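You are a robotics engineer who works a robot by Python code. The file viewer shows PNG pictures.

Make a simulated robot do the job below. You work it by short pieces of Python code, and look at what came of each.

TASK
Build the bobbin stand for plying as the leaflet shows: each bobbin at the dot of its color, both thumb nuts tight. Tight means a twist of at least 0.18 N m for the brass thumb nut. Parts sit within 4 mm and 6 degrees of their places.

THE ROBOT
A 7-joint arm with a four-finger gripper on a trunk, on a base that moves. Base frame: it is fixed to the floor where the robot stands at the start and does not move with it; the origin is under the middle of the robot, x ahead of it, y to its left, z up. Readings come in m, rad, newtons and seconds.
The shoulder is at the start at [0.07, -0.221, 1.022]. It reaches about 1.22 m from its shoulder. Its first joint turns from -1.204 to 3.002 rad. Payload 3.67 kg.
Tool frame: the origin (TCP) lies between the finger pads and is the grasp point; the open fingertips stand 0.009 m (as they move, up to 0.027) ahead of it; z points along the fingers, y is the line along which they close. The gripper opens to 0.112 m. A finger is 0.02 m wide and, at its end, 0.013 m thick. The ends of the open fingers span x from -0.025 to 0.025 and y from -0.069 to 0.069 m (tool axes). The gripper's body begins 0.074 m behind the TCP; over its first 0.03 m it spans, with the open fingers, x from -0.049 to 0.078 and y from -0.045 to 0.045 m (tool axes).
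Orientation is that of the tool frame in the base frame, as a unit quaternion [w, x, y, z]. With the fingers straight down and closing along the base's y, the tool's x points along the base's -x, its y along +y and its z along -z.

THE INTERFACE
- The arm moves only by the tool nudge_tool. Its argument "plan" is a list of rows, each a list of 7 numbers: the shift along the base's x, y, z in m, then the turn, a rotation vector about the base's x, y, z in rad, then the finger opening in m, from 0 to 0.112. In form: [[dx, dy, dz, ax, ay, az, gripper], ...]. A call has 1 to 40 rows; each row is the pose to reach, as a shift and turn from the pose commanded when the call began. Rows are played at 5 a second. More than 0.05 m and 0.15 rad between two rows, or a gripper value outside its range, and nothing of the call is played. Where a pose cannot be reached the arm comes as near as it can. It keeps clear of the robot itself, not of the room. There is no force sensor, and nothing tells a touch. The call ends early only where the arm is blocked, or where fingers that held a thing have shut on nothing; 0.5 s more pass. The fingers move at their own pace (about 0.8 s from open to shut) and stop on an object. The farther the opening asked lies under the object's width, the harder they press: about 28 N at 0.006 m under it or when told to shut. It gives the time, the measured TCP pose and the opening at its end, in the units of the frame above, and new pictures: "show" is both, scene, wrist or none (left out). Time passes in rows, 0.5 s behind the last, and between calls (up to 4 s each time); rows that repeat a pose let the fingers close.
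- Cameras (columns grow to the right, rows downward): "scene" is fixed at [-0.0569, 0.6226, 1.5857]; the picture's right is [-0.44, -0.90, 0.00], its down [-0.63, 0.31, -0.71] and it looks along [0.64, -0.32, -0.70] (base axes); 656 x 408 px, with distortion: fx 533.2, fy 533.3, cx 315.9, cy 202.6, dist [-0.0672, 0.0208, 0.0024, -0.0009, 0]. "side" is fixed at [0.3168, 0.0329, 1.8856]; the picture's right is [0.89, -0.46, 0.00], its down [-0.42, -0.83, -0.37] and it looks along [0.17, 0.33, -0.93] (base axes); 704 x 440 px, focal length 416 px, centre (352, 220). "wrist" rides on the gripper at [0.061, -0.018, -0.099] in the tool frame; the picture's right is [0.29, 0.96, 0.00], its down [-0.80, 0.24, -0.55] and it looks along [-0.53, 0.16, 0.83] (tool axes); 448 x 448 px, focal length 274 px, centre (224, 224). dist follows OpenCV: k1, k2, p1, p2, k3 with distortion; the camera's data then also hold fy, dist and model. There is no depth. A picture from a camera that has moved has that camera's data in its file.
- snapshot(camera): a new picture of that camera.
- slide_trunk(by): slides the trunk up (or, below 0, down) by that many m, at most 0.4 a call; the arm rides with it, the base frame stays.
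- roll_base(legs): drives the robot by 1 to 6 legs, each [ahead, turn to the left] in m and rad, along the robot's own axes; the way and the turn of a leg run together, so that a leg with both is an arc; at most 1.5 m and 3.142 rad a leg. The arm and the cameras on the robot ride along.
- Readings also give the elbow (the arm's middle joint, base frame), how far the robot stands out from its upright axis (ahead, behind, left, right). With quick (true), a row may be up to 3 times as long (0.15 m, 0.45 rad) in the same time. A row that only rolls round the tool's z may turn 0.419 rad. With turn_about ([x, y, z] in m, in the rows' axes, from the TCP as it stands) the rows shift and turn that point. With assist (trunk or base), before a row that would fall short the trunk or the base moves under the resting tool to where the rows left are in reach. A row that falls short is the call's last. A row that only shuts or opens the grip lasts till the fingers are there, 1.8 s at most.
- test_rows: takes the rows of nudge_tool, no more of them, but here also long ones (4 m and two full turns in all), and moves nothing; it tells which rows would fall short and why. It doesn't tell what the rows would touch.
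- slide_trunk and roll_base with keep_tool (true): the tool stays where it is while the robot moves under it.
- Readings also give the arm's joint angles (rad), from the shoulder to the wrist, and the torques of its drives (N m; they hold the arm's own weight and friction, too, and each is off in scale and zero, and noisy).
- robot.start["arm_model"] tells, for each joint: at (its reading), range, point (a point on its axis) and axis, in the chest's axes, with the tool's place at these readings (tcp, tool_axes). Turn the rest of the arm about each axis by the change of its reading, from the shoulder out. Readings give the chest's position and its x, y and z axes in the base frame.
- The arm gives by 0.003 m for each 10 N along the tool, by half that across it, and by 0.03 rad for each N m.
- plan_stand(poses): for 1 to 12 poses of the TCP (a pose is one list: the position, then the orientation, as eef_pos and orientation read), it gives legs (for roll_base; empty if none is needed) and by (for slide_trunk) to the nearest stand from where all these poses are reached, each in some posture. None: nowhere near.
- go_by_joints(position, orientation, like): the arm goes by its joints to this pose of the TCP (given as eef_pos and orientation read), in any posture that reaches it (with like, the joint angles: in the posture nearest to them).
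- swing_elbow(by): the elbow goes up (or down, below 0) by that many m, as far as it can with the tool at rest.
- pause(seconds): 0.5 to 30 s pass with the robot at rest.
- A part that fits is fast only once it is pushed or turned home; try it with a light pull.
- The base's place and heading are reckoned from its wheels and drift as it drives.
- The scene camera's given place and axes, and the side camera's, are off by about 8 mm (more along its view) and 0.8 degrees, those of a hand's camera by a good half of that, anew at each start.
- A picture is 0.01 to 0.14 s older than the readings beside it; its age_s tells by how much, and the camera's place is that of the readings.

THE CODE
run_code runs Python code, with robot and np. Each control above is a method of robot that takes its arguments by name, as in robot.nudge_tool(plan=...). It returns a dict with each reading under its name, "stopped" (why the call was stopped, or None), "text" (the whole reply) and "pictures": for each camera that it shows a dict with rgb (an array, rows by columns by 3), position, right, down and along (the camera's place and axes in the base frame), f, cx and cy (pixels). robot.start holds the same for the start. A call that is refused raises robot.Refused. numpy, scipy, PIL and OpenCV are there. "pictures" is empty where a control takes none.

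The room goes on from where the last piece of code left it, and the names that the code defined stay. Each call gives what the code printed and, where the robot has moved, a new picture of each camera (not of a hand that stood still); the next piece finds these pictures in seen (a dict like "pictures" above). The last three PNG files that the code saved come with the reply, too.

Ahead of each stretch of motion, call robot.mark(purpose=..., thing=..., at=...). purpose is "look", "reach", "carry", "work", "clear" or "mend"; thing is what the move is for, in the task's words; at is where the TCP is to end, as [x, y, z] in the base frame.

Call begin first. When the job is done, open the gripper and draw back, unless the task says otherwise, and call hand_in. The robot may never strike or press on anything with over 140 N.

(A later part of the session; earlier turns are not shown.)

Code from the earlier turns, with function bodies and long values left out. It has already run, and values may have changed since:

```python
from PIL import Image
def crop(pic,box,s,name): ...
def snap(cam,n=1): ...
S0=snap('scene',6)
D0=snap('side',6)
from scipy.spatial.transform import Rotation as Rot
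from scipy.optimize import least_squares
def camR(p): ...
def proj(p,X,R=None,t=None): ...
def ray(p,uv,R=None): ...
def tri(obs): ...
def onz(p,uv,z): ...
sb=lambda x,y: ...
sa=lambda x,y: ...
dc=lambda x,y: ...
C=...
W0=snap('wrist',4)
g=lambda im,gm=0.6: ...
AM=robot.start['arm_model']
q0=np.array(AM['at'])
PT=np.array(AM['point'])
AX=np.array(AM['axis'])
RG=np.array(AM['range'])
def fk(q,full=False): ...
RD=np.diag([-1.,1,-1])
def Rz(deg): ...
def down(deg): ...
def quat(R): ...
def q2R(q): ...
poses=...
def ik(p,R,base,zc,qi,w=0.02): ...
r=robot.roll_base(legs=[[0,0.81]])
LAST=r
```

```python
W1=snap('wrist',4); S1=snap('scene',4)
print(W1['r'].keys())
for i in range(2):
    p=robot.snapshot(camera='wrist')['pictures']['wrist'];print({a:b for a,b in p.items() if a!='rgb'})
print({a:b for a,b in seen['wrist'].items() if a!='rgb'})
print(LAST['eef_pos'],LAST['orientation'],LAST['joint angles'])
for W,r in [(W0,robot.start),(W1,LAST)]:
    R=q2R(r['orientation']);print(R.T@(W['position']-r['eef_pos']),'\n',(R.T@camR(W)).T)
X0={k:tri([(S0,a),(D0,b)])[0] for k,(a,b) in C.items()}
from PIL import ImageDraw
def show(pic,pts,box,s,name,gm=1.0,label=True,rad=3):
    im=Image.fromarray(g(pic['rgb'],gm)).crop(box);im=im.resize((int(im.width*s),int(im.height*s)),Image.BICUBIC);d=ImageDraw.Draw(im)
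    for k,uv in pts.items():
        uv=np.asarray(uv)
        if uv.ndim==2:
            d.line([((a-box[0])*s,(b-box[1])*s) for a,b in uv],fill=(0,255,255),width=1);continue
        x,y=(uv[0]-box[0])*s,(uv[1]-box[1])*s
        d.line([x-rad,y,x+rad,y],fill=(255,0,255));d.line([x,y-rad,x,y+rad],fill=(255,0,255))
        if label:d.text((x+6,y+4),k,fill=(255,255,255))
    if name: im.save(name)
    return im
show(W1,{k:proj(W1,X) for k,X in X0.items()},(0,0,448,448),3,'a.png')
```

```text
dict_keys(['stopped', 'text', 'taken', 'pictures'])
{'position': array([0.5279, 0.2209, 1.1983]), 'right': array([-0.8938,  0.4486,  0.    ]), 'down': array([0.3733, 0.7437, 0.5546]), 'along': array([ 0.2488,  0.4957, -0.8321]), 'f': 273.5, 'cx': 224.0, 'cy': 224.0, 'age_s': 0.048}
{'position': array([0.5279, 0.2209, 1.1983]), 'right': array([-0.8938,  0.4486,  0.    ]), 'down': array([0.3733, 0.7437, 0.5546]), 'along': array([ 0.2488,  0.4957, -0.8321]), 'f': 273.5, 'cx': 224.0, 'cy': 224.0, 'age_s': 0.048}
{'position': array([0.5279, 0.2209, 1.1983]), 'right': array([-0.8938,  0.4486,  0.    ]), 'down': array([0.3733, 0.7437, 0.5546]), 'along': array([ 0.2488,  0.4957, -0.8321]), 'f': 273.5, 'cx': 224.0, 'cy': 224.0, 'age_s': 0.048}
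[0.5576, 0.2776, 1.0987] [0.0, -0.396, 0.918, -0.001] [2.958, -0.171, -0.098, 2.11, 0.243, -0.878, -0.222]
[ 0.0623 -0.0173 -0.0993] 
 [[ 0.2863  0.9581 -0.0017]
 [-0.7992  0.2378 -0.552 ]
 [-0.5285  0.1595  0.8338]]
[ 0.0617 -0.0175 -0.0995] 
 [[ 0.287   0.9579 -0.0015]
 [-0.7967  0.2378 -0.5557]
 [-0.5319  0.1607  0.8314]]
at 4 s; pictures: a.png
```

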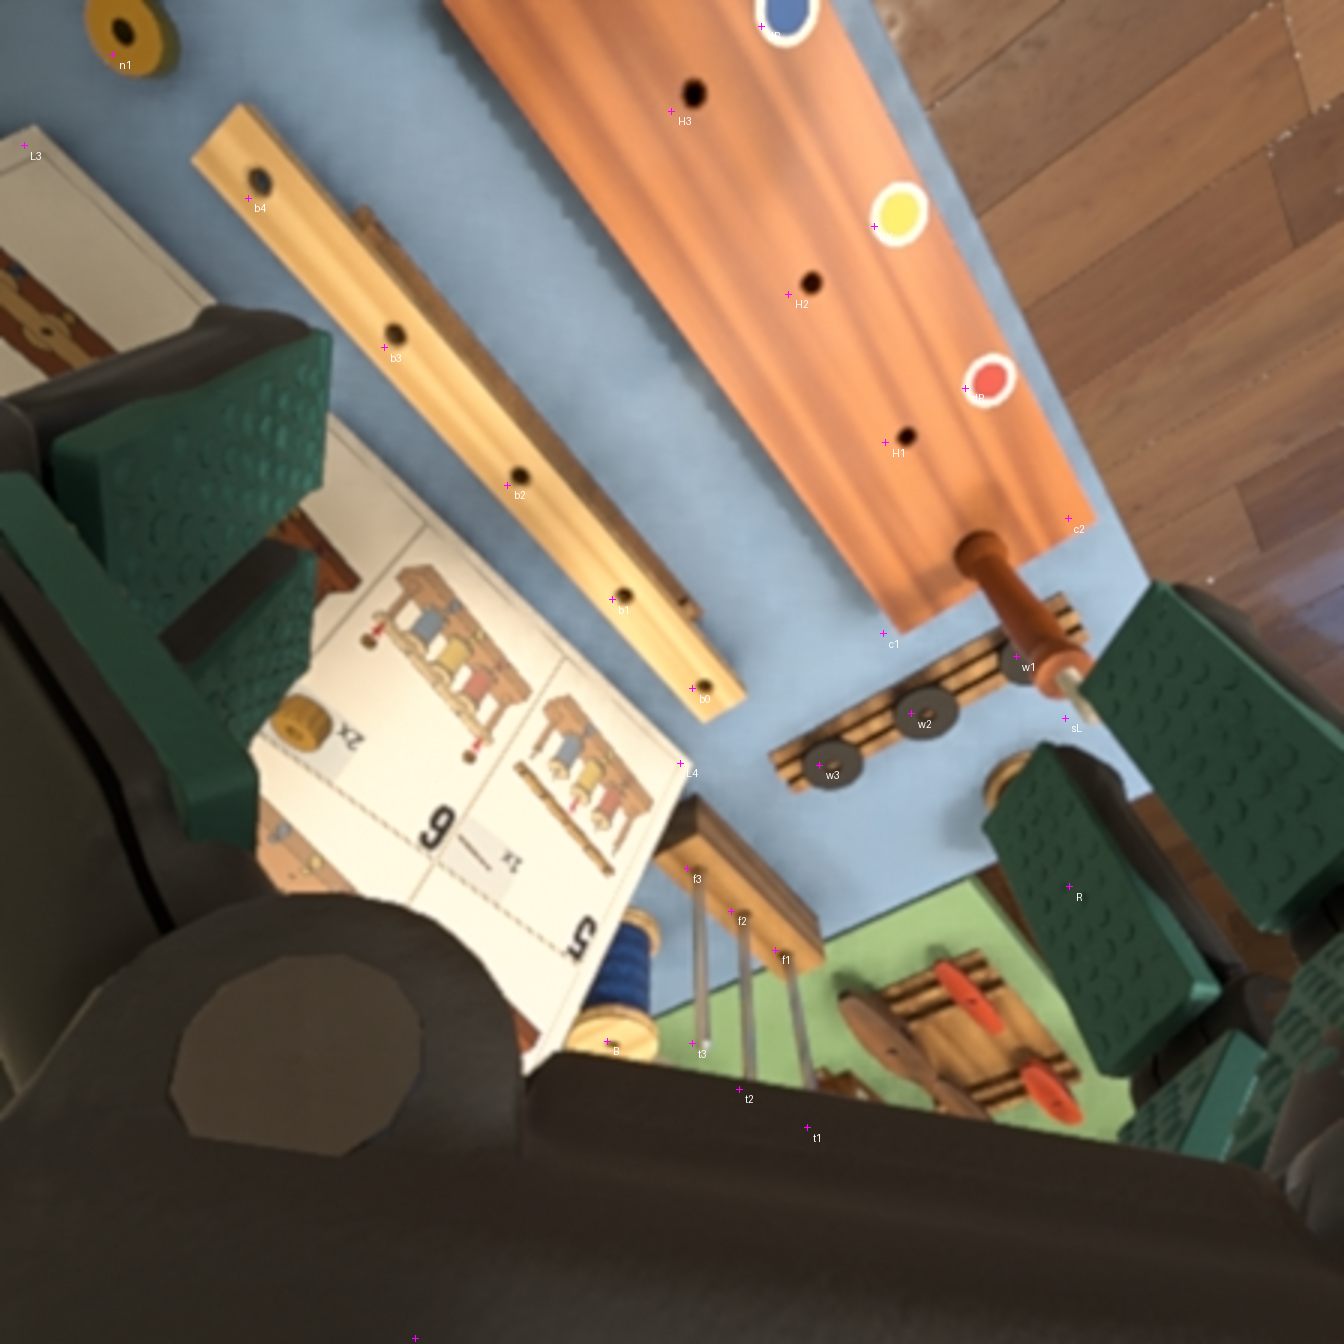

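```python
from scipy.ndimage import map_coordinates, label as cclabel, binary_dilation, gaussian_filter
def samp(img,uv,order=3):
    uv=np.asarray(uv)
    if img.ndim==3: return np.stack([samp(img[...,c],uv,order) for c in range(3)],-1)
    return map_coordinates(img.astype(float),[uv[...,1]-.5,uv[...,0]-.5],order=order,mode='nearest')
def blob(pic,uv,rad,ch=0,fr=0.4):
    img=pic['rgb'][...,ch].astype(float);uv=np.array(uv,float)
    for it in range(3):
        a=np.arange(-2*rad,2*rad+.01,.125);G=np.stack(np.meshgrid(a,a),-1);V=samp(img,G+uv);rr=np.hypot(G[...,0],G[...,1])
        ring=(rr>1.45*rad)&(rr<1.9*rad);bg=np.median(V[ring]);lo=np.percentile(V[rr<rad],5)
        m=(V<bg-fr*(bg-lo))&(rr<1.6*rad);L,n=cclabel(m)
        if n==0: return uv
        l=np.bincount(L[(rr<rad)&m]).argmax();uv=uv+G[L==l].mean(0)
    return uv
OBS={'scene':{},'side':{}}
for k,(a,b) in C.items():
    if k[0] in 'Hb' or k in 'YGBR' or k[0]=='n':
        a2=blob(S0,a,2.4 if k[0]!='n' else 1.8);b2=blob(D0,b,2.0);sg=0.2 if k[0]!='n' else .3
    elif k[0]=='d':
        ch=0 if k=='dB' else 2;a2=blob(S0,a,3.2,ch);b2=blob(D0,b,2.3,ch);sg=0.2
    else: a2,b2=np.array(a),np.array(b);sg=0.4 if k[0]=='w' else 0.7
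    if np.abs(a2-a).max()>0 : print(k,np.round(a2-a,2),np.round(b2-b,2))
    OBS['scene'][k]=(a2,sg);OBS['side'][k]=(b2,sg)
VIEWS=[]
o={}
for k,uv,rad in [('H3',(694,93),4.5),('H2',(811,283),4),('H1',(906,436),3.5),('b4',(260,182),4.5),('b3',(395,335),4),('b2',(520,476),3.5),('b1',(624,595),3),('b0',(705,686),2.8),('n1',(124,32),4.3)]:
    o[k]=(blob(W1,np.array(uv)/3,rad),0.25)
o['dY']=(blob(W1,(899/3,214/3),5.8,2),.25);o['dR']=(blob(W1,(990/3,380/3),4.8,2),.25)
for k,uv in {'w2':(925,713),'w3':(832,766),'c1':(899,633),'c2':(1097,520),'L3':(35,125),'L4':(693,763),'t3':(704,1047),'f3':(698,872),'f2':(743,916),'f1':(787,955)}.items(): o[k]=(np.array(uv)/3,0.8)
print({k:v[0]*3 for k,v in o.items()})
VIEWS.append(dict(pic=W1,r=LAST,obs=o))
Rhe0=np.array([[0.2866,0.958,-0.0016],[-0.798,0.2378,-0.5538],[-0.5302,0.16,0.8326]]).T;u_,s_,v_=np.linalg.svd(Rhe0);Rhe0=u_@v_
the0=np.array([0.0615,-0.0176,-0.0993])
pts={f'{x},{y}':proj(W0,[x,y,0.009],Rhe0,the0) for x in(-.025,-.005,.005,.025) for y in(-.056,.056)}
show(W0,pts,(60,90,140,250),8,'a.png',.6);show(W0,pts,(310,170,448,300),8,'b.png',.6)
```

```text
H1 [0.36 0.16] [-0.06  0.11]
H2 [0.1  0.14] [-0.06  0.06]
H3 [0.04 0.2 ] [ 0.12 -0.1 ]
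dR [0.17 0.03] [0.06 0.23]
dY [ 0.16 -0.16] [0.16 0.03]
dB [-0.02  0.23] [0.14 0.13]
b0 [0.14 0.12] [0.16 0.07]
b1 [0.18 0.23] [0.03 0.01]
b2 [0.05 0.15] [0.07 0.13]
b3 [0.19 0.25] [0.15 0.11]
b4 [0.08 0.25] [0.06 0.17]
n1 [-0.05  0.14] [0.21 0.16]
n2 [0.42 0.27] [0.09 0.1 ]
Y [0.24 0.12] [0.01 0.04]
G [0.05 0.1 ] [0.09 0.13]
B [0.01 0.03] [-0.01  0.12]
R [0.08 0.05] [0.08 0.05]
{'H3': array([694.0996,  93.9375]), 'H2': array([811.7108, 283.2575]), 'H1': array([907.1698, 436.8768]), 'b4': array([260.2936, 181.8648]), 'b3': array([395.8364, 334.9333]), 'b2': array([520.4039, 476.7592]), 'b1': array([624.8288, 595.6913]), 'b0': array([704.8546, 686.2108]), 'n1': array([123.3631,  32.1817]), 'dY': array([899.4617, 214.3027]), 'dR': array([989.7842, 381.0423]), 'w2': array([925., 713.]), 'w3': array([832., 766.]), 'c1': array([899., 633.]), 'c2': array([1097.,  520.]), 'L3': array([ 35., 125.]), 'L4': array([693., 763.]), 't3': array([ 704., 1047.]), 'f3': array([698., 872.]), 'f2': array([743., 916.]), 'f1': array([787., 955.])}
at 4 s; pictures: a.png, b.png
```

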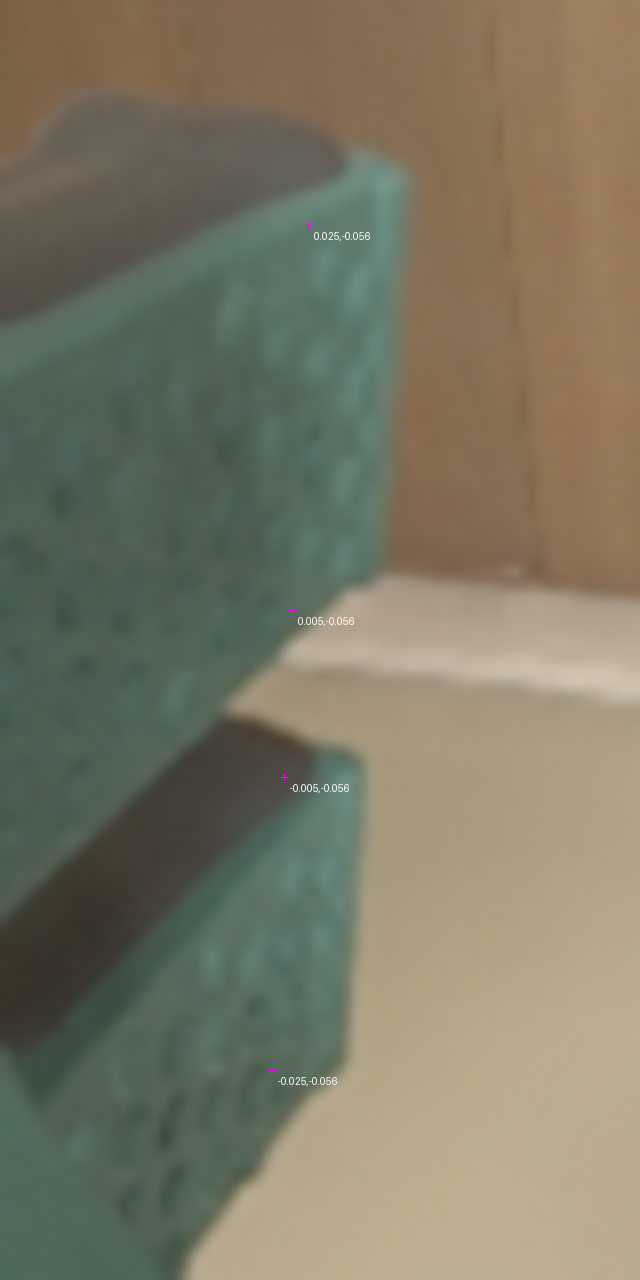

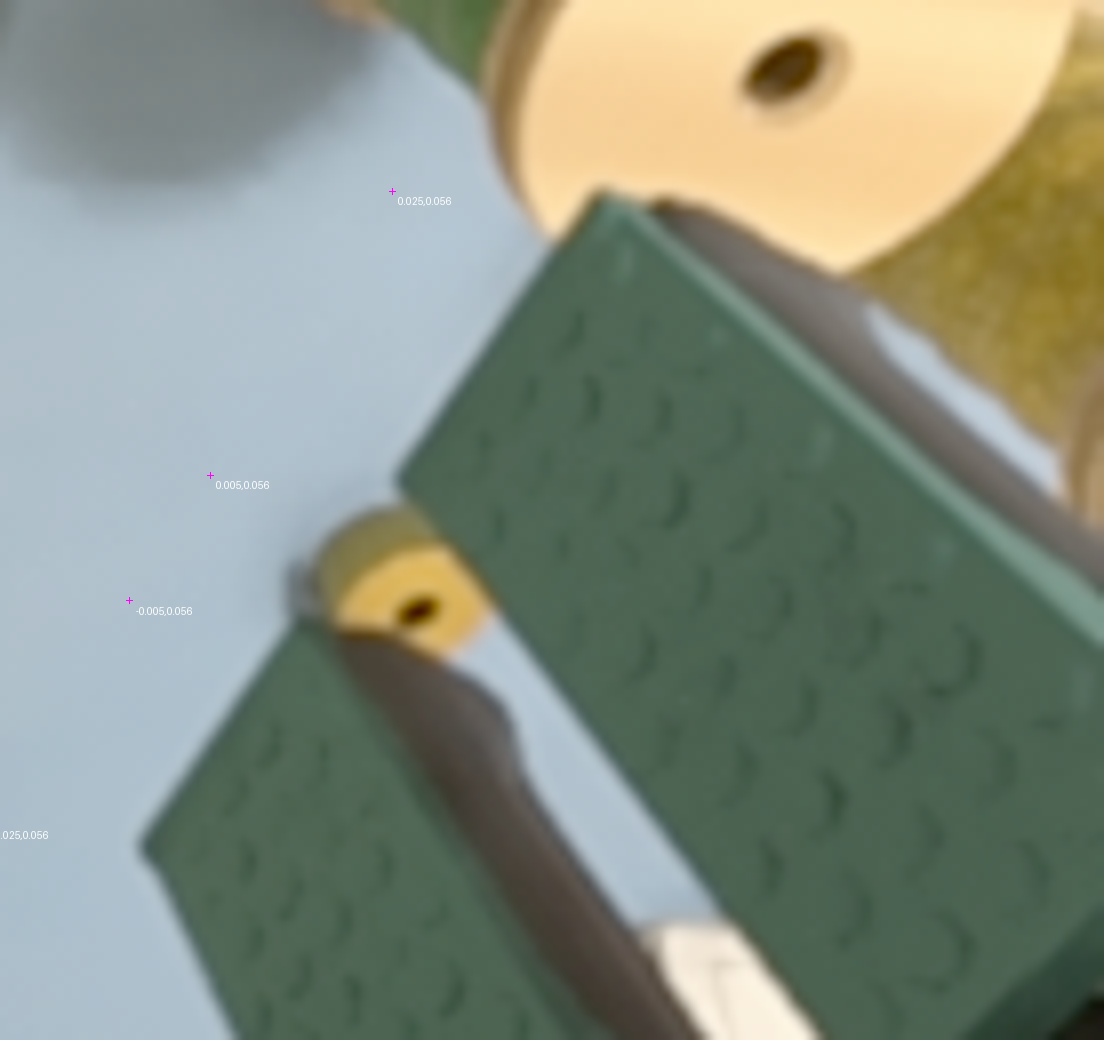

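```python
PADS=[((1,'o',-1),(60+409/8,90+172/8)),((1,'i',-1),(60+385/8,90+572/8)),((-1,'i',-1),(60+365/8,90+757/8)),((-1,'o',-1),(60+346/8,90+1062/8)),
((1,'o',1),(310+600/8,170+190/8)),((1,'i',1),(310+395/8,170+480/8)),((-1,'i',1),(310+301/8,170+617/8)),((-1,'o',1),(310+139/8,170+846/8))]
VIEWS.append(dict(pic=W0,r=robot.start,pre=True,obs={'G':(np.array((310+793/8,170+74/8)),.5),'n2':(np.array((310+418/8,170+611/8)),.3),'T1':(np.array((853/2.5,169/2.5)),1.),'T2':(np.array((651/2.5,862/2.5)),1.)}))
SAMEZ=[['H1','H2','H3','dR','dY','dB'],['b0','b1','b2','b3','b4'],['w1','w2','w3'],['Y','G','B','R'],['n1','n2'],['sL','sR'],['f1','f2','f3'],['T1','T2'],['L1','L2'],['L3','L4']]
rv=lambda v:Rot.from_rotvec(v).as_matrix()
def toolpose(pic,r):
    Ra=camR(pic)@Rhe0.T;pa=np.array(pic['position'])-Ra@the0
    Rb=q2R(r['orientation']);pb=np.array(r['eef_pos'])
    return (pa+pb)/2,Rot.from_matrix([Ra,Rb]).mean().as_matrix()
X=dict(X0);CAL={}
EXTRA=[]
def BA(verbose=True):
    keys=list(X.keys());n=len(keys);ix={k:i for i,k in enumerate(keys)}
    for v in VIEWS:
        v['p'],v['R']=toolpose(v['pic'],v['r']);ks=list(v['obs']);v['_']=([ix[k] for k in ks],np.array([v['obs'][k][0] for k in ks]),np.array([v['obs'][k][1] for k in ks])[:,None])
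    FX={}
    for c,p in (('scene',S0),('side',D0)):
        ks=list(OBS[c]);FX[c]=(p,camR(p),[ix[k] for k in ks],np.array([OBS[c][k][0] for k in ks]),np.array([OBS[c][k][1] for k in ks])[:,None])
    def f(x,out=False):
        P=x[22:22+3*n].reshape(n,3);res=[];info={}
        for j,c in enumerate(('scene','side')):
            p,R0,ii,uv,sg=FX[c];d=x[6*j:6*j+6];R=rv(d[3:])@R0;t=p['position']+d[:3]
            e=proj(p,P[ii],R,t)-uv;res+=[(e/sg).ravel(),d[:3]/.008,d[3:]/.01];info[c]=(R,t,e)
        Rh=rv(x[15:18])@Rhe0;th=the0+x[12:15];res+=[x[12:15]/.005,x[15:18]/.006]
        pp=x[18:22];res.append(pp/np.array([.0006,.001,.0008,.001]))
        Q=np.array([[s*(.025+pp[0] if io=='o' else .005+pp[1]),sy*(.056+pp[2]),.009+pp[3]] for (s,io,sy),_ in PADS])
        e=proj(W0,Q,Rh,th)-np.array([u for _,u in PADS]);res.append(e.ravel()/.8);info['he']=(Rh,th,e)
        for j,v in enumerate(VIEWS):
            d=x[22+3*n+6*j:28+3*n+6*j];Rt=rv(d[3:])@v['R'];pt=v['p']+d[:3];ii,uv,sg=v['_']
            e=proj(W0,P[ii],Rt@Rh,pt+Rt@th)-uv
            res+=[(e/sg).ravel(),d/(np.array([.005,.006,.0005,.002,.002,.01]) if v.get('pre') else np.array([.0004]*3+[.0018]*3))];info[j]=(Rt,pt,e,d)
        for gp in SAMEZ:
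            z=np.array([P[ix[k],2] for k in gp if k in ix]);res.append((z-z.mean())/.0003)
        for fn in EXTRA: res.append(np.atleast_1d(fn(lambda k:P[ix[k]])))
        return info if out else np.concatenate(res)
    x=np.r_[CAL.get('x',np.zeros(22)),np.array([X[k] for k in keys]).ravel(),np.zeros(6*len(VIEWS))]
    s=least_squares(f,x,loss='soft_l1',f_scale=2,x_scale=.001,max_nfev=30);x=s.x;info=f(x,True)
    sd=np.sqrt(np.diag(np.linalg.pinv(s.jac.T@s.jac)))
    CAL.update(x=x[:22],scene=info['scene'][:2],side=info['side'][:2],he=info['he'][:2],info=info,sd={k:sd[22+3*i:25+3*i] for k,i in ix.items()})
    for k,i in ix.items(): X[k]=x[22+3*i:25+3*i]
    for j,v in enumerate(VIEWS): v['Rf'],v['pf']=info[j][:2]
    if verbose:
        print('cost',s.cost,'n',len(s.fun)-len(x));print('scene',x[:6],'side',x[6:12]);print('he',x[12:18],'+-',sd[12:18],'pads',x[18:22])
        print('rms',{k:round(float(np.sqrt((v[2]**2).mean())),2) for k,v in info.items()})
def cal(pic,cam,r=None,pose=None):
    p=dict(pic)
    if cam=='wrist':
        pt,Rt=pose if pose is not None else toolpose(pic,r);R=Rt@CAL['he'][0];t=pt+Rt@CAL['he'][1]
    else: R,t=CAL[cam]
    p.update(position=t,right=R[:,0],down=R[:,1],along=R[:,2]);return p
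BA();print(CAL['info']['he'][2])
for k in X: print(k,X[k],CAL['sd'][k])
```

```text
cost 17.795968262973343 n 135
scene [ 0.0056 -0.0044 -0.0017  0.0036 -0.0005 -0.0024] side [ 0.0002 -0.0029 -0.001   0.0015  0.0016 -0.0047]
he [-0.0053 -0.006   0.005   0.0043 -0.0025 -0.0026] +- [0.0008 0.0006 0.0016 0.0033 0.0035 0.0024] pads [-0.0002  0.0002  0.0004 -0.0002]
rms {'scene': 0.2, 'side': 0.23, 'he': 0.22, 0: 0.18, 1: 0.52}
[[-0.0555 -0.2015]
 [-0.5076  0.2537]
 [ 0.4135  0.2044]
 [ 0.2053 -0.165 ]
 [ 0.0896 -0.1103]
 [ 0.0216  0.1089]
 [-0.2408  0.0346]
 [-0.0112 -0.1729]]
H1 [0.4956 0.3684 0.8349] [0.0013 0.0015 0.0031]
H2 [0.511  0.2919 0.8349] [0.0012 0.0012 0.0031]
H3 [0.5264 0.2153 0.8351] [0.0011 0.0011 0.0031]
dR [0.4574 0.3607 0.8351] [0.0013 0.0015 0.0031]
dY [0.4726 0.2841 0.8352] [0.0012 0.0012 0.0031]
dB [0.4879 0.2075 0.8351] [0.0012 0.0011 0.0031]
b0 [0.6355 0.4564 0.8243] [0.0016 0.002  0.0031]
b1 [0.6479 0.3876 0.8243] [0.0016 0.0017 0.0031]
b2 [0.662  0.3108 0.8243] [0.0016 0.0013 0.0031]
b3 [0.6757 0.234  0.8243] [0.0016 0.0012 0.0031]
b4 [0.6884 0.1651 0.8243] [0.0017 0.0013 0.0031]
n1 [0.7051 0.1048 0.8137] [0.0018 0.0015 0.0033]
n2 [0.7015 0.0087 0.8137] [0.002  0.0019 0.0032]
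Y [0.6001 0.0419 0.8884] [0.0014 0.0016 0.0028]
G [ 0.5794 -0.0557  0.8885] [0.0014 0.002  0.0028]
sL [0.4828 0.4372 0.9668] [0.0019 0.0021 0.0029]
sR [0.5397 0.1472 0.9668] [0.0018 0.0016 0.0029]
B [0.7895 0.6418 0.8884] [0.0026 0.0031 0.0028]
R [0.4896 0.6313 0.8884] [0.0017 0.003  0.0028]
w3 [0.5941 0.549  0.8155] [0.0018 0.0026 0.0033]
w2 [0.5328 0.536  0.8155] [0.0017 0.0025 0.0033]
w1 [0.4685 0.5245 0.8156] [0.0017 0.0024 0.0033]
t1 [0.672  0.6719 0.9578] [0.0031 0.0034 0.0035]
t2 [0.6899 0.6182 0.9573] [0.0031 0.0031 0.0035]
t3 [0.6924 0.5668 0.9589] [0.0021 0.0028 0.0028]
f1 [0.6759 0.6701 0.839 ] [0.0024 0.0034 0.0033]
f2 [0.6863 0.621  0.839 ] [0.0023 0.0031 0.0033]
f3 [0.6947 0.5714 0.839 ] [0.0023 0.0029 0.0033]
c1 [0.5298 0.4661 0.8311] [0.0017 0.0022 0.0035]
c2 [0.4283 0.4453 0.8339] [0.0017 0.0021 0.0034]
c3 [0.4941 0.1169 0.8323] [0.002  0.0019 0.0041]
c4 [0.5942 0.1374 0.8338] [0.0023 0.0018 0.0042]
L1 [0.8188 0.5509 1.0655] [0.0032 0.0028 0.0026]
L2 [0.9104 0.1404 1.0654] [0.0034 0.0019 0.0026]
L3 [0.7637 0.1075 0.8044] [0.0025 0.0018 0.0037]
L4 [0.6722 0.5178 0.8044] [0.0023 0.0026 0.0037]
T1 [ 0.5165 -0.1215  0.7972] [0.0018 0.0027 0.0037]
T2 [ 0.9848 -0.0349  0.7973] [0.0041 0.0027 0.0037]
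at 4 s; pictures: none, as the robot has not moved
```

```python
from scipy.spatial.transform import Slerp
CMD={'p':VIEWS[0]['p'].copy(),'R':down(46.62),'g':0.112}
LOG=[]
def mkrows(wps,acc=0.02):
    # wps: dicts p,R,g,v (m per row),r (corner radius)
    P=[CMD['p']];Rs=[CMD['R']];G=[CMD['g']];V=[];Rad=[0]
    for w in wps:
        P.append(np.array(w.get('p',P[-1]),float));Rs.append(w.get('R',Rs[-1]));G.append(w.get('g',G[-1]));V.append(w.get('v',.045));Rad.append(w.get('r',0))
    P=np.array(P);n=len(wps);sl=Slerp(np.arange(n+1),Rot.from_matrix(Rs));N=200
    s=np.linspace(0,n,n*N+1);lin=lambda s:np.stack([np.interp(s,np.arange(n+1),P[:,c]) for c in range(3)],-1);Q=lin(s)
    Ls=np.maximum(np.linalg.norm(np.diff(P,axis=0),axis=1),1e-9)
    for i in range(1,n):
        if Rad[i]>0:
            a=min(.499,Rad[i]/Ls[i-1]);b=min(.499,Rad[i]/Ls[i]);m=(s>i-a)&(s<i+b);t=np.interp(s[m],[i-a,i,i+b],[0,.5,1])[:,None]
            Q[m]=(1-t)**2*lin(i-a)+2*t*(1-t)*P[i]+t*t*lin(i+b)
    RR=sl(s);dl=np.maximum(np.maximum(np.linalg.norm(np.diff(Q,axis=0),axis=1),(RR[1:]*RR[:-1].inv()).magnitude()/3),1e-7)
    v=np.repeat(V,N).astype(float);v[0]=min(v[0],.005);v[-1]=min(v[-1],.003)
    for i in range(1,len(v)): v[i]=min(v[i],np.sqrt(v[i-1]**2+2*acc*dl[i]))
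    for i in range(len(v)-2,-1,-1): v[i]=min(v[i],np.sqrt(v[i+1]**2+2*acc*dl[i]))
    T=np.r_[0,np.cumsum(dl/v)];k=max(1,int(np.ceil(T[-1])));tt=np.linspace(0,T[-1],k+1)[1:];ss=np.clip(np.interp(tt,T,s),0,n)
    rows=[[*(np.array([np.interp(a,s,Q[:,c]) for c in range(3)])-CMD['p']),*Rot.from_matrix(sl(a).as_matrix()@CMD['R'].T).as_rotvec(),np.interp(a,np.arange(n+1),G)] for a in ss]
    return [[float(x) for x in r] for r in rows]
def play(rows,**kw):
    global LAST
    r=robot.nudge_tool(plan=rows,**kw);LAST=r
    CMD['p']=CMD['p']+np.array(rows[-1][:3]);CMD['R']=rv(rows[-1][3:6])@CMD['R'];CMD['g']=rows[-1][6]
    dp=np.array(r['eef_pos'])-CMD['p'];dr=Rot.from_matrix(q2R(r['orientation'])@CMD['R'].T).as_rotvec()
    LOG.append(dict(r=r,p=CMD['p'].copy(),R=CMD['R'].copy(),g=CMD['g']))
    print(len(rows),'rows t',r['clock'],'pos',r['eef_pos'],'err mm',np.round(dp*1e3,1),'mrad',np.round(dr*1e3,1),'w',r['width'],'\n   q',r['joint angles'],'tau',r['joint torques'],'chest',r['chest position'][2])
    if r['stopped']: print('STOPPED',r['text']);raise RuntimeError('stopped')
    return r
def go(*wps,then=None,**kw):
    rows=mkrows(wps)
    if then is not None: rows.append(rows[-1][:6]+[then])
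    t=robot.test_rows(plan=rows)
    if len(rows)>8: print('test:',t['text'][:300])
    return play(rows,**kw)
def grip(w): return play([[0,0,0,0,0,0,w]])
R1=down(55);tgt=X['t1']-R1@np.array([0.015,0,0.05])
rows=mkrows([dict(p=tgt+[-0.03,-0.07,0.06],R=R1,g=0.028,r=.05),dict(p=tgt)])
print(len(rows));t=robot.test_rows(plan=rows);print(t)
```

```text
13
{'stopped': None, 'text': 'every row is in reach', 'every row is in reach': '', 'pictures': {}}
at 4 s; pictures: scene, wrist, side
```

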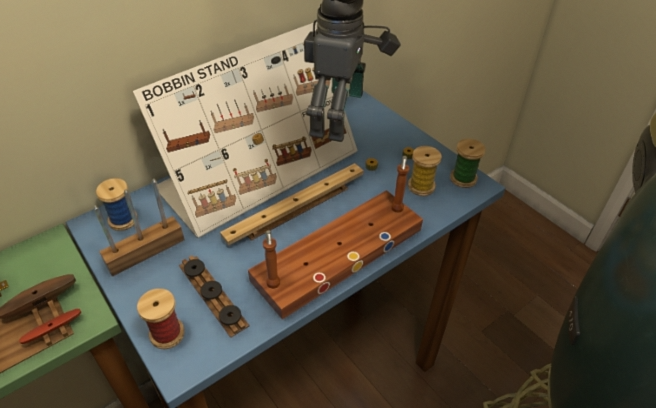

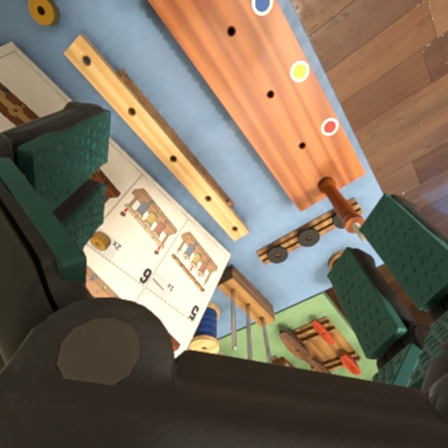

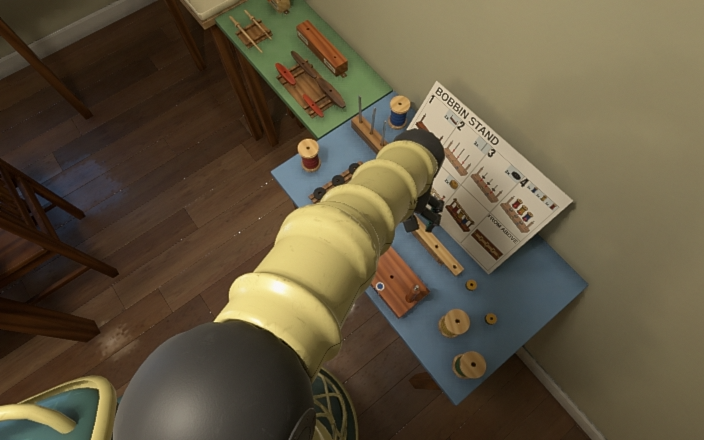

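```python
robot.mark(purpose="reach",thing="spindle",at=list(map(float,tgt-[0,0,.055])))
play(rows)
def look(n=3):
    global W,S,Wc,Sc
    W=snap('wrist',n);S=snap('scene',n);Wc=cal(W,'wrist',LAST);Sc=cal(S,'scene');LOG[-1].update(W=W,S=S)
def vis(p): return {k:proj(p,x) for k,x in X.items() if (x-p['position'])@p['along']>0.02}
look();show(Wc,vis(Wc),(0,0,448,448),3,'a.png',.8)
```

```text
13 rows t 7.2 pos [0.6798, 0.6832, 1.0091] err mm [-0.8 -1.   1.3] mrad [ 2.7 -0.9  3.2] w 0.0278 
   q [2.176, -0.223, 0.033, 0.942, 0.105, -1.22, 0.017] tau [52.32, 7.06, -3.73, -14.34, 0.18, 0.06, 0.33] chest 1.1014
at 7 s; pictures: scene, wrist, side, a.png
```

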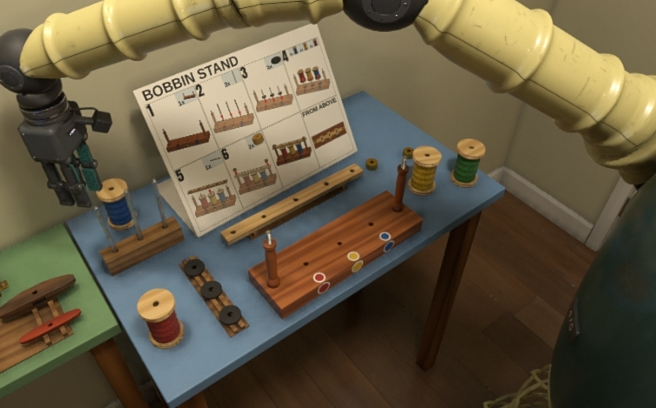

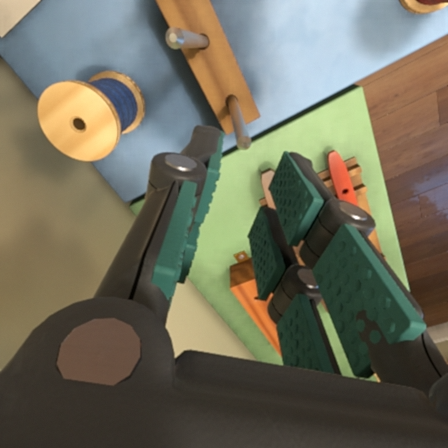

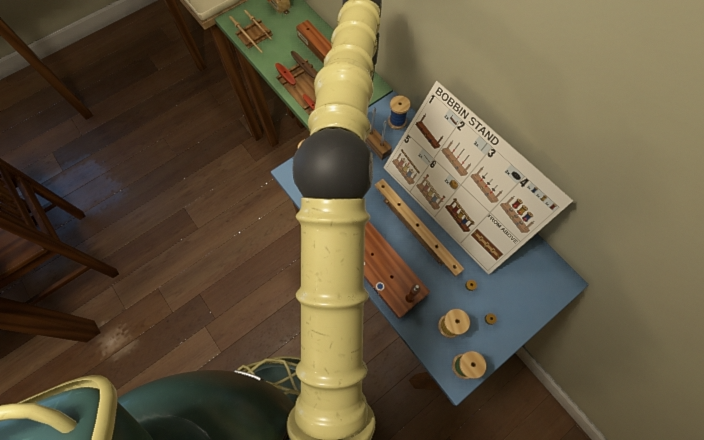

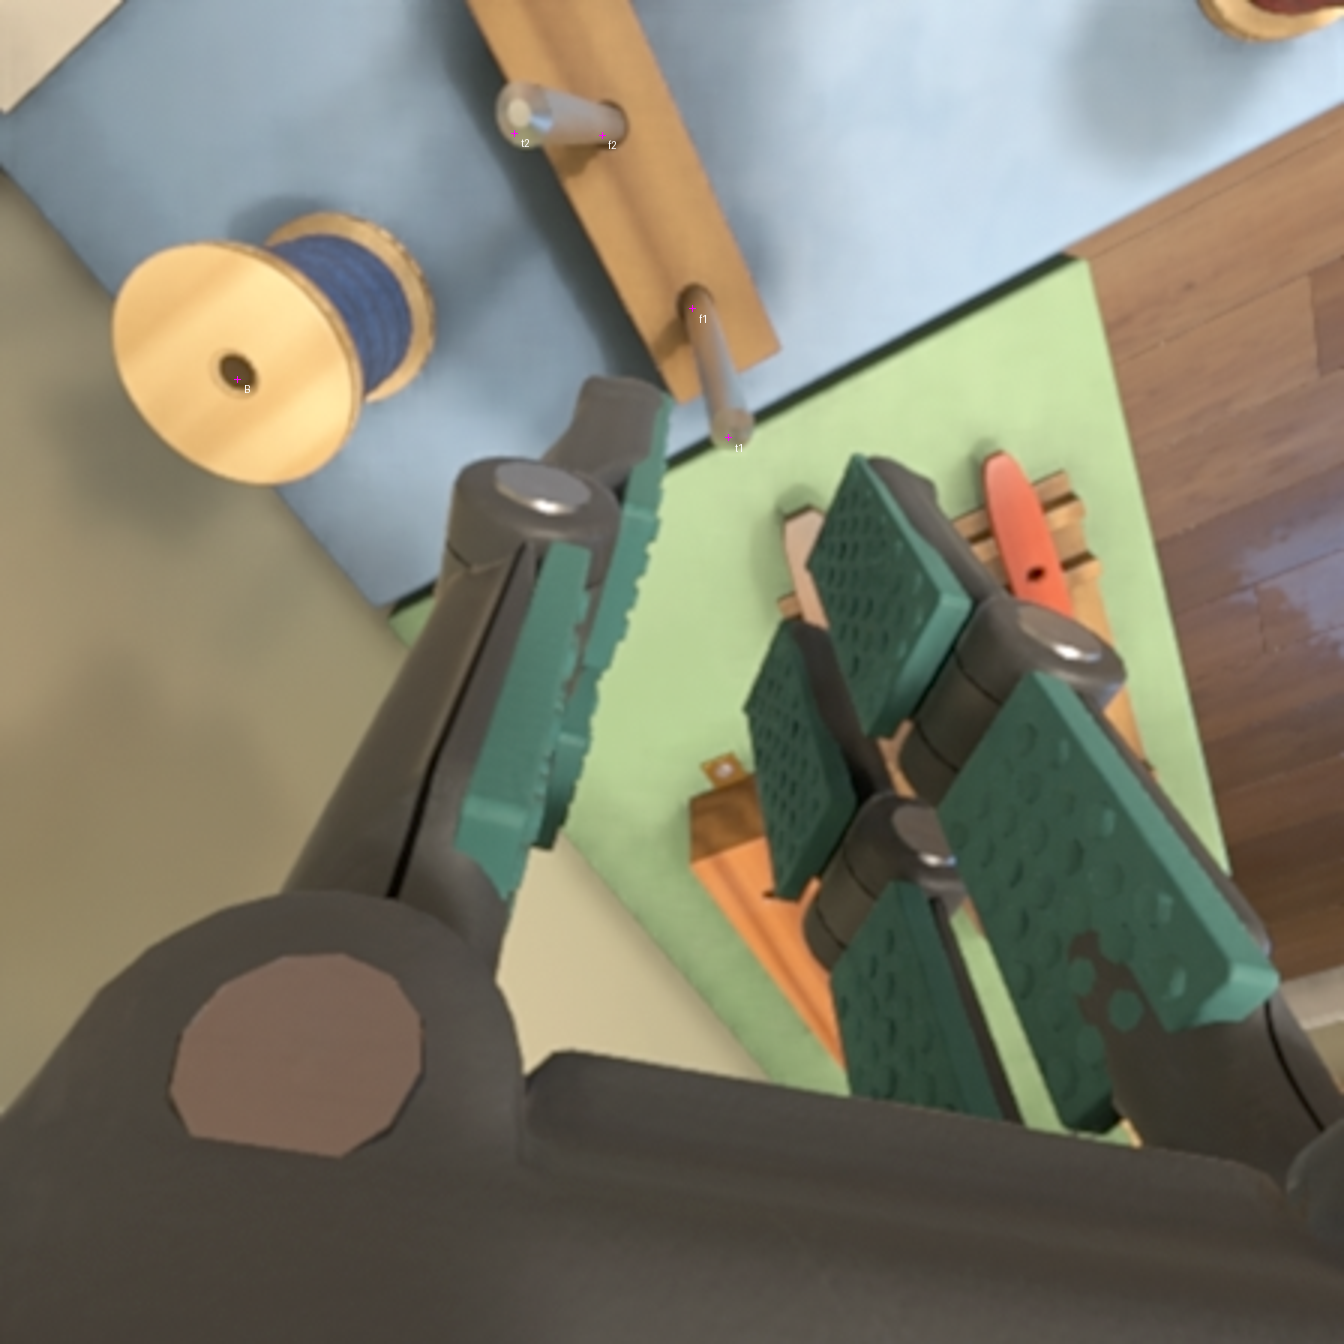

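```python
def addview(obs,s=3,sg=.6):
    VIEWS.append(dict(pic=W,r=LAST,obs={k:((np.array(v[:2])/s),v[2] if len(v)>2 else sg) for k,v in obs.items()}))
addview({'B':(238,374.5,.4),'t2':(518,113,.4),'f2':(611,123),'f1':(696,303),'t1':(735,432,1.)})
BA();Wc=cal(W,'wrist',pose=(VIEWS[-1]['pf'],VIEWS[-1]['Rf']));Sc=cal(S,'scene')
for k in ['t1','f1','t2','f2','t3','f3','B','H1']:print(k,X[k],CAL['sd'][k],VIEWS[-1]['Rf'].T@(X[k]-VIEWS[-1]['pf']))
show(Wc,vis(Wc),(150,10,310,170),7,'a.png',1)
Wt=cal(W,'wrist',pose=(np.zeros(3),np.eye(3)))
def onplane(p,uv,ax,val):
    d=ray(p,uv);t=np.array(p['position']);return t+d*(val-t[ax])/d[ax]
for uv,x in [((856,455),.0248),((808,566),.0052),((787,620),-.0052),((744,710),-.0248),((673,400),.0248),((950,597),.0248)]: print(onplane(Wt,np.array(uv)/3,0,x))
show(Sc,vis(Sc),(30,140,200,290),6,'b.png',.8)
```

```text
cost 19.817237782035704 n 145
scene [ 0.007  -0.0069 -0.0028  0.004  -0.0005 -0.001 ] side [ 0.001  -0.003  -0.0037  0.0021  0.0016 -0.0034]
he [-0.0052 -0.0062  0.0049  0.0033 -0.0026 -0.0036] +- [0.0008 0.0005 0.0016 0.0029 0.003  0.0018] pads [-0.0002  0.0002  0.0005 -0.0003]
rms {'scene': 0.21, 'side': 0.24, 'he': 0.22, 0: 0.2, 1: 0.51, 2: 0.12}
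t1 [0.6707 0.6707 0.9592] [0.0007 0.0011 0.0024] [ 0.0162 -0.0004  0.0499]
f1 [0.6744 0.6684 0.8413] [0.0009 0.0011 0.0022] [ 0.0162 -0.0048  0.1678]
t2 [0.6883 0.6161 0.9591] [0.0006 0.0009 0.0025] [ 0.051  -0.0459  0.0498]
f2 [0.6833 0.6192 0.8413] [0.0009 0.001  0.0022] [ 0.0516 -0.0402  0.1676]
t3 [0.6912 0.5657 0.9601] [0.0014 0.0014 0.0023] [ 0.0907 -0.077   0.0488]
f3 [0.693  0.5702 0.8413] [0.0014 0.0014 0.0022] [ 0.0863 -0.0761  0.1676]
B [0.7879 0.6407 0.8898] [0.001 0.001 0.002] [-0.0258 -0.1139  0.1192]
H1 [0.4953 0.3679 0.8365] [0.0009 0.0009 0.002 ] [ 0.3652 -0.0288  0.1718]
[0.0248 0.0143 0.0259]
[0.0052 0.0146 0.0268]
[-0.0052  0.015   0.0266]
[-0.0248  0.0142  0.0259]
[ 0.0248 -0.0144  0.0251]
[ 0.0248  0.0165 -0.0173]
at 7 s; pictures: a.png, b.png
```

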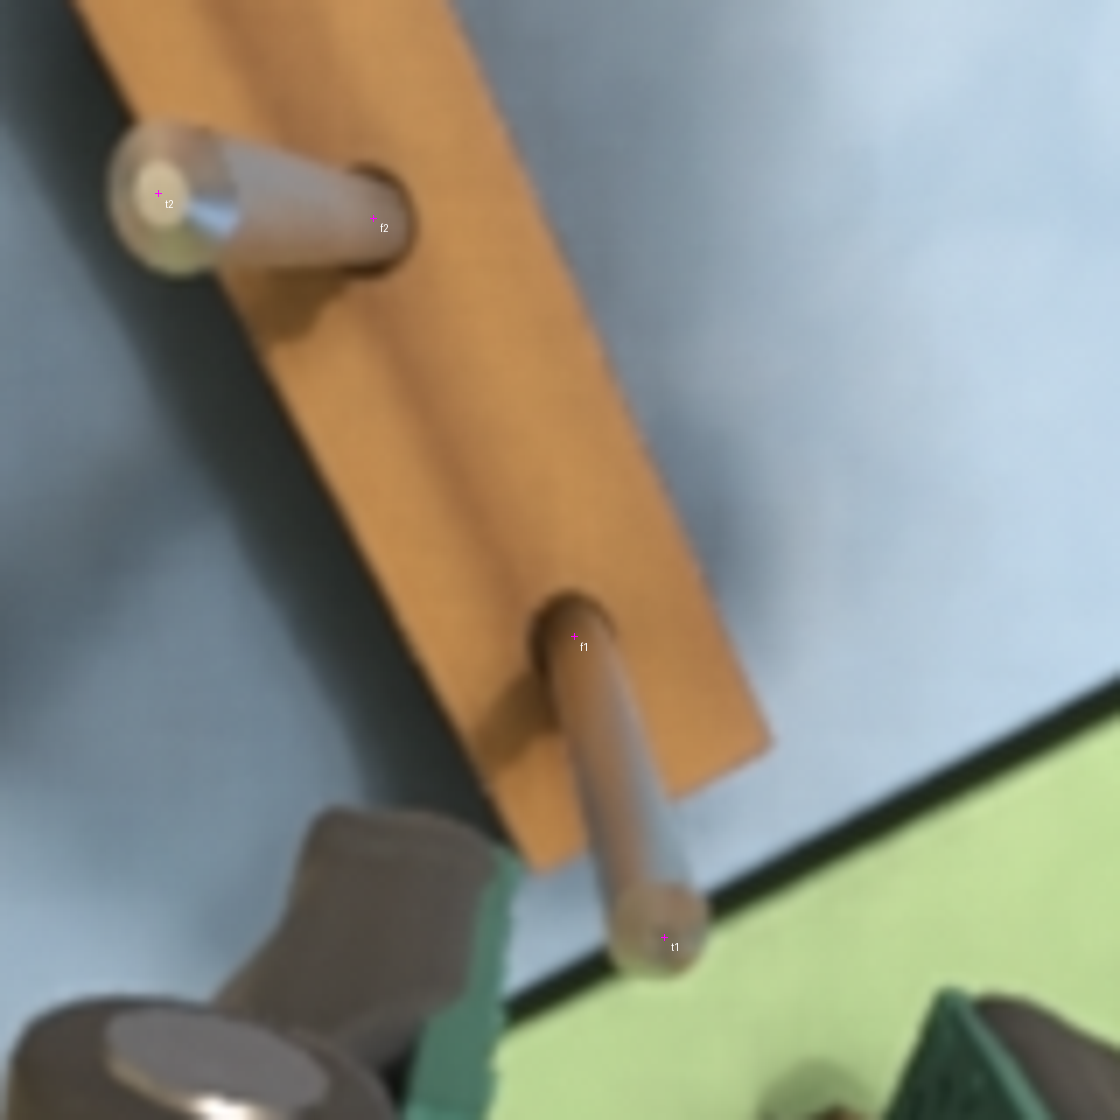

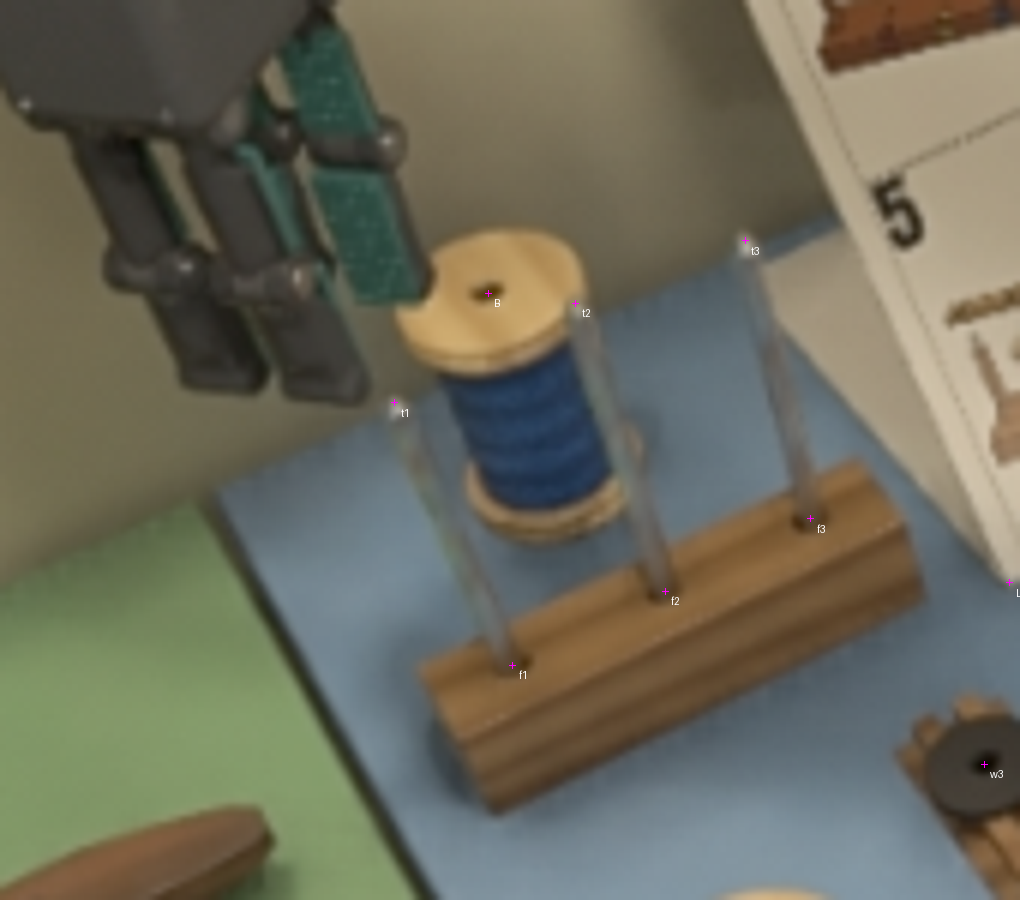

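```python
def bias():
    # measured minus commanded, from the last fitted view
    v=VIEWS[-1];return v['pf']-CMD['p']
b=bias();print(b)
p=X['f1']-R1@np.array([0.015,0,0]);p[2]=X['t1'][2]-0.004
robot.mark(purpose="reach",thing="spindle",at=list(map(float,p)))
go(dict(p=p-b,v=.02),then=0.0)
look();show(Wc,vis(Wc),(120,20,360,260),4,'a.png',.8)
```

```text
[-0.001  -0.0001  0.0013]
5 rows t 9.1 pos [0.6834, 0.6803, 0.9542] err mm [-0.7 -0.5  0.3] mrad [0.9 2.7 3.2] w 0.008 
   q [2.135, -0.222, 0.031, 0.981, 0.101, -1.141, 0.012] tau [51.4, 6.88, -3.94, -13.31, -0.11, 0.04, 0.36] chest 1.1014
at 9 s; pictures: scene, wrist, side, a.png
```

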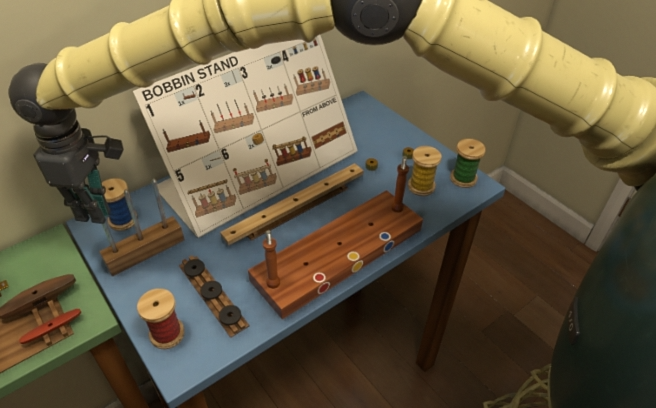

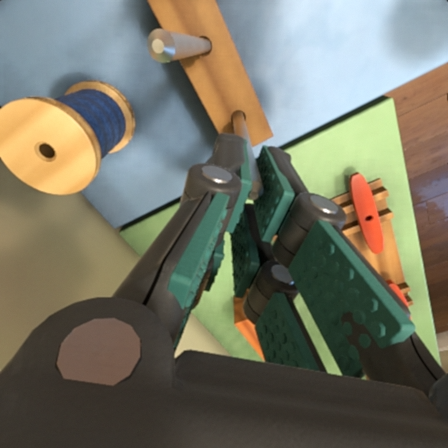

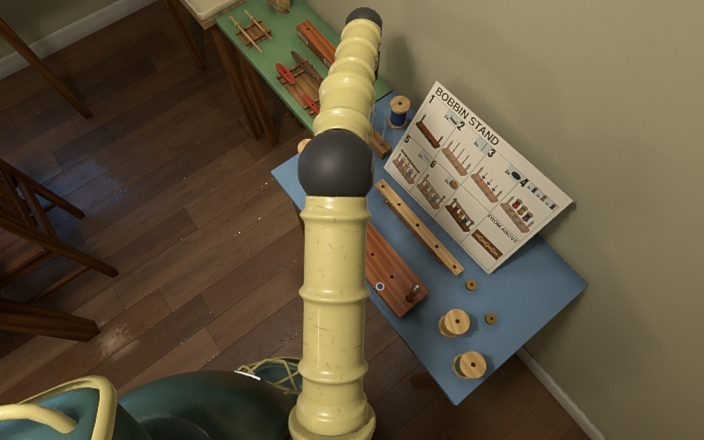

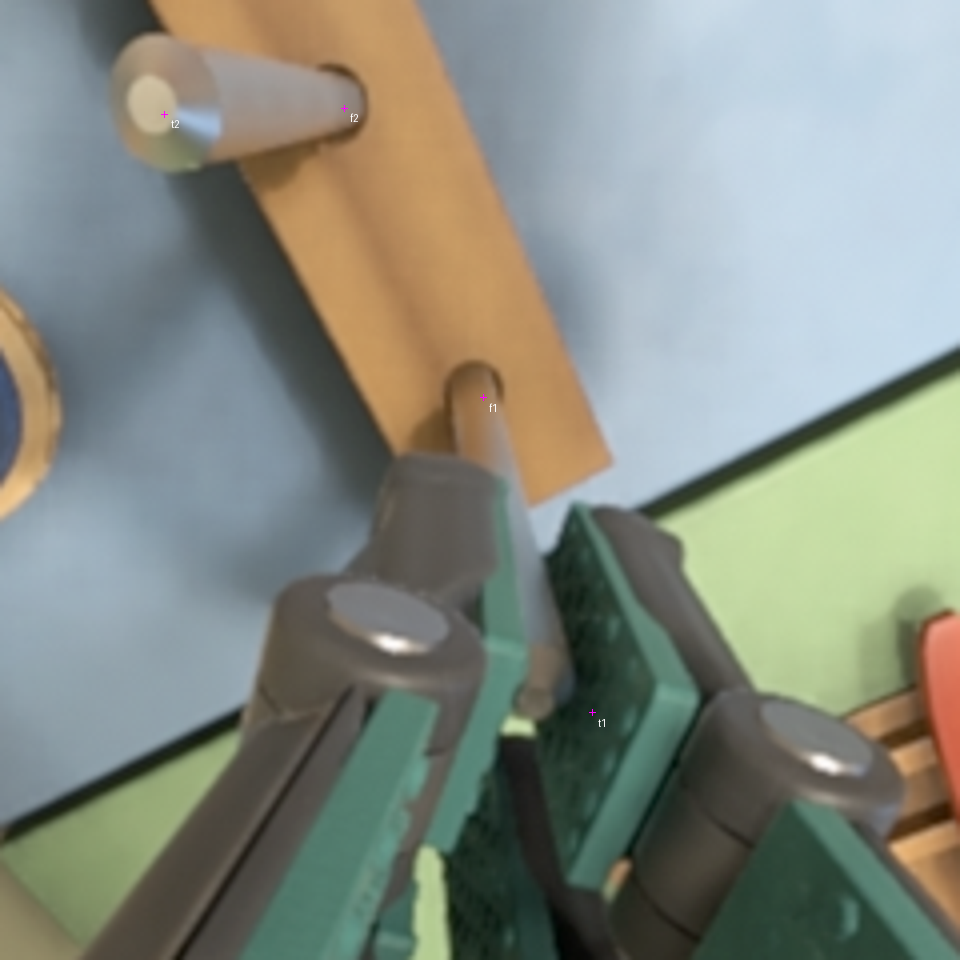

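```python
c4=lambda x,y,sg=.5:(120+x/4,20+y/4,sg)
addview({'t2':c4(152,104,.4),'f2':c4(336,103),'f1':c4(474,393),'B':(*blob(W,(46,150),8),.6)},s=1)
BA()
p0=CMD['p'].copy();ph=X['H3']-R1@np.array([0.015,0,0]);ph[2]=1.003
robot.mark(purpose="carry",thing="spindle",at=[float(ph[0]),float(ph[1]),0.96])
go(dict(p=p0+[0,0,.045],v=.02),dict(p=p0+[0,0,.085],r=.035),dict(p=ph+[0,0,.03],r=.025),dict(p=ph,v=.02))
look();show(Wc,vis(Wc),(0,0,448,448),3,'a.png',.8);show(Sc,vis(Sc),(320,130,440,270),8,'b.png',.8)
```

```text
cost 23.44748521048928 n 153
scene [ 0.0075 -0.0064 -0.0034  0.0035 -0.0007 -0.0021] side [ 0.0009 -0.0018 -0.003   0.0006  0.0017 -0.0045]
he [-0.0052 -0.0059  0.0048  0.0052 -0.0022 -0.0027] +- [0.0008 0.0005 0.0016 0.0027 0.0028 0.0018] pads [-0.0002  0.0002  0.0005 -0.0003]
rms {'scene': 0.22, 'side': 0.24, 'he': 0.22, 0: 0.21, 1: 0.5, 2: 0.28, 3: 0.27}
test: every row is in reach
17 rows t 12.2 pos [0.5545, 0.2844, 1.0352] err mm [19.5 57.2 32.2] mrad [ 9.9 -1.6  4.9] w 0.0001 
   q [2.875, -0.04, 0.007, 2.155, 0.061, -0.712, -0.18] tau [24.01, 1.21, -1.94, -11.28, -0.17, 0.17, 0.41] chest 1.1013
STOPPED clock: 12.2
eef_pos: [0.5545, 0.2844, 1.0352]
orientation: [0.003, -0.464, 0.886, 0.004]
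width: 0.0001
joint angles: [2.875, -0.04, 0.007, 2.155, 0.061, -0.712, -0.18]
joint torques: [24.01, 1.21, -1.94, -11.28, -0.17, 0.17, 0.41]
elbow: [0.3105, 0.0375, 1.5924]
joints allow a turn about the tool's z of: [0.873, -3.84]
trunk travel left (down, up): [-0.55, 0.29]
robot x, y, heading: [-0.0019, -0.0002, 0.818]
stands out: [0.642, 0.28, 0.3, 0.3]
chest position: [0.0011, -0.0017, 1.1013]
chest axes: [[0.6875, 0.7262, 0.0008], [-0.7262, 0.6875, 0.0007], [0.0, -0.0011, 1.0]]
stopped in row 14: the held thing left the tool; the commanded pose is now the measured one
Traceback (most recent call last):
  File "code15", line 7, in <module>
    go(dict(p=p0+[0,0,.045],v=.02),dict(p=p0+[0,0,.085],r=.035),dict(p=ph+[0,0,.03],r=.025),dict(p=ph,v=.02))
    ~~^^^^^^^^^^^^^^^^^^^^^^^^^^^^^^^^^^^^^^^^^^^^^^^^^^^^^^^^^^^^^^^^^^^^^^^^^^^^^^^^^^^^^^^^^^^^^^^^^^^^^^^
  File "code11", line 38, in go
    return play(rows,**kw)
  File "code11", line 31, in play
    if r['stopped']: print('STOPPED',r['text']);raise RuntimeError('stopped')
                                                ^^^^^^^^^^^^^^^^^^^^^^^^^^^^^
RuntimeError: stopped
at 12 s; pictures: scene, wrist, side
```

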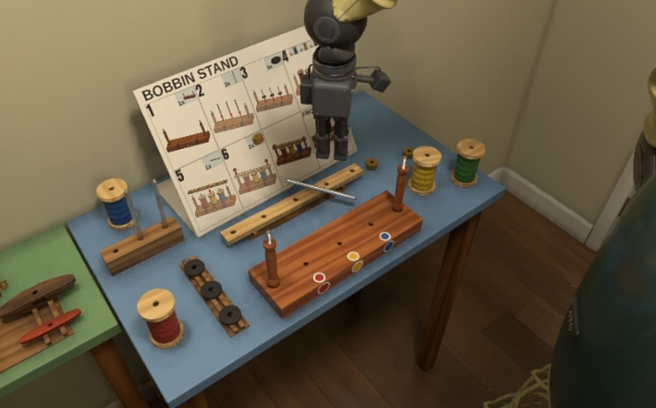

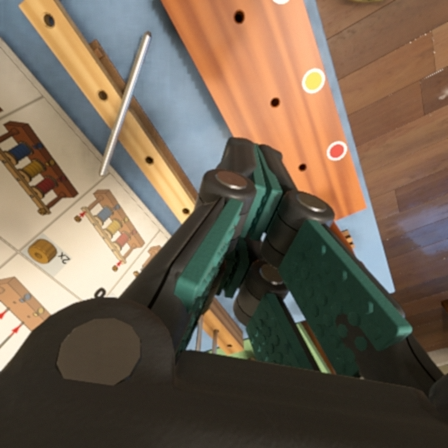

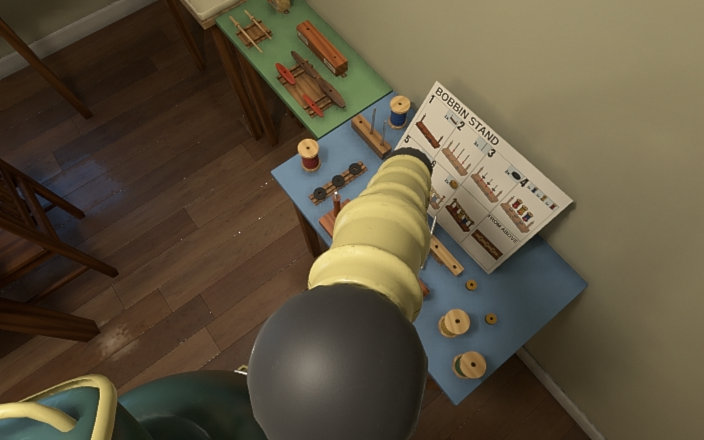

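```python
def resync():
    CMD['p']=np.array(LAST['eef_pos']);CMD['R']=q2R(LAST['orientation'])
resync();look(4);D=snap('side',4);Dc=cal(D,'side')
show(Wc,vis(Wc),(0,0,380,260),3.5,'a.png',.8);show(Sc,vis(Sc),(260,140,420,260),8,'b.png',.9);show(Dc,vis(Dc),(400,195,480,295),9,'c.png',.9)
```

```text
at 13 s; pictures: a.png, b.png, c.png
```

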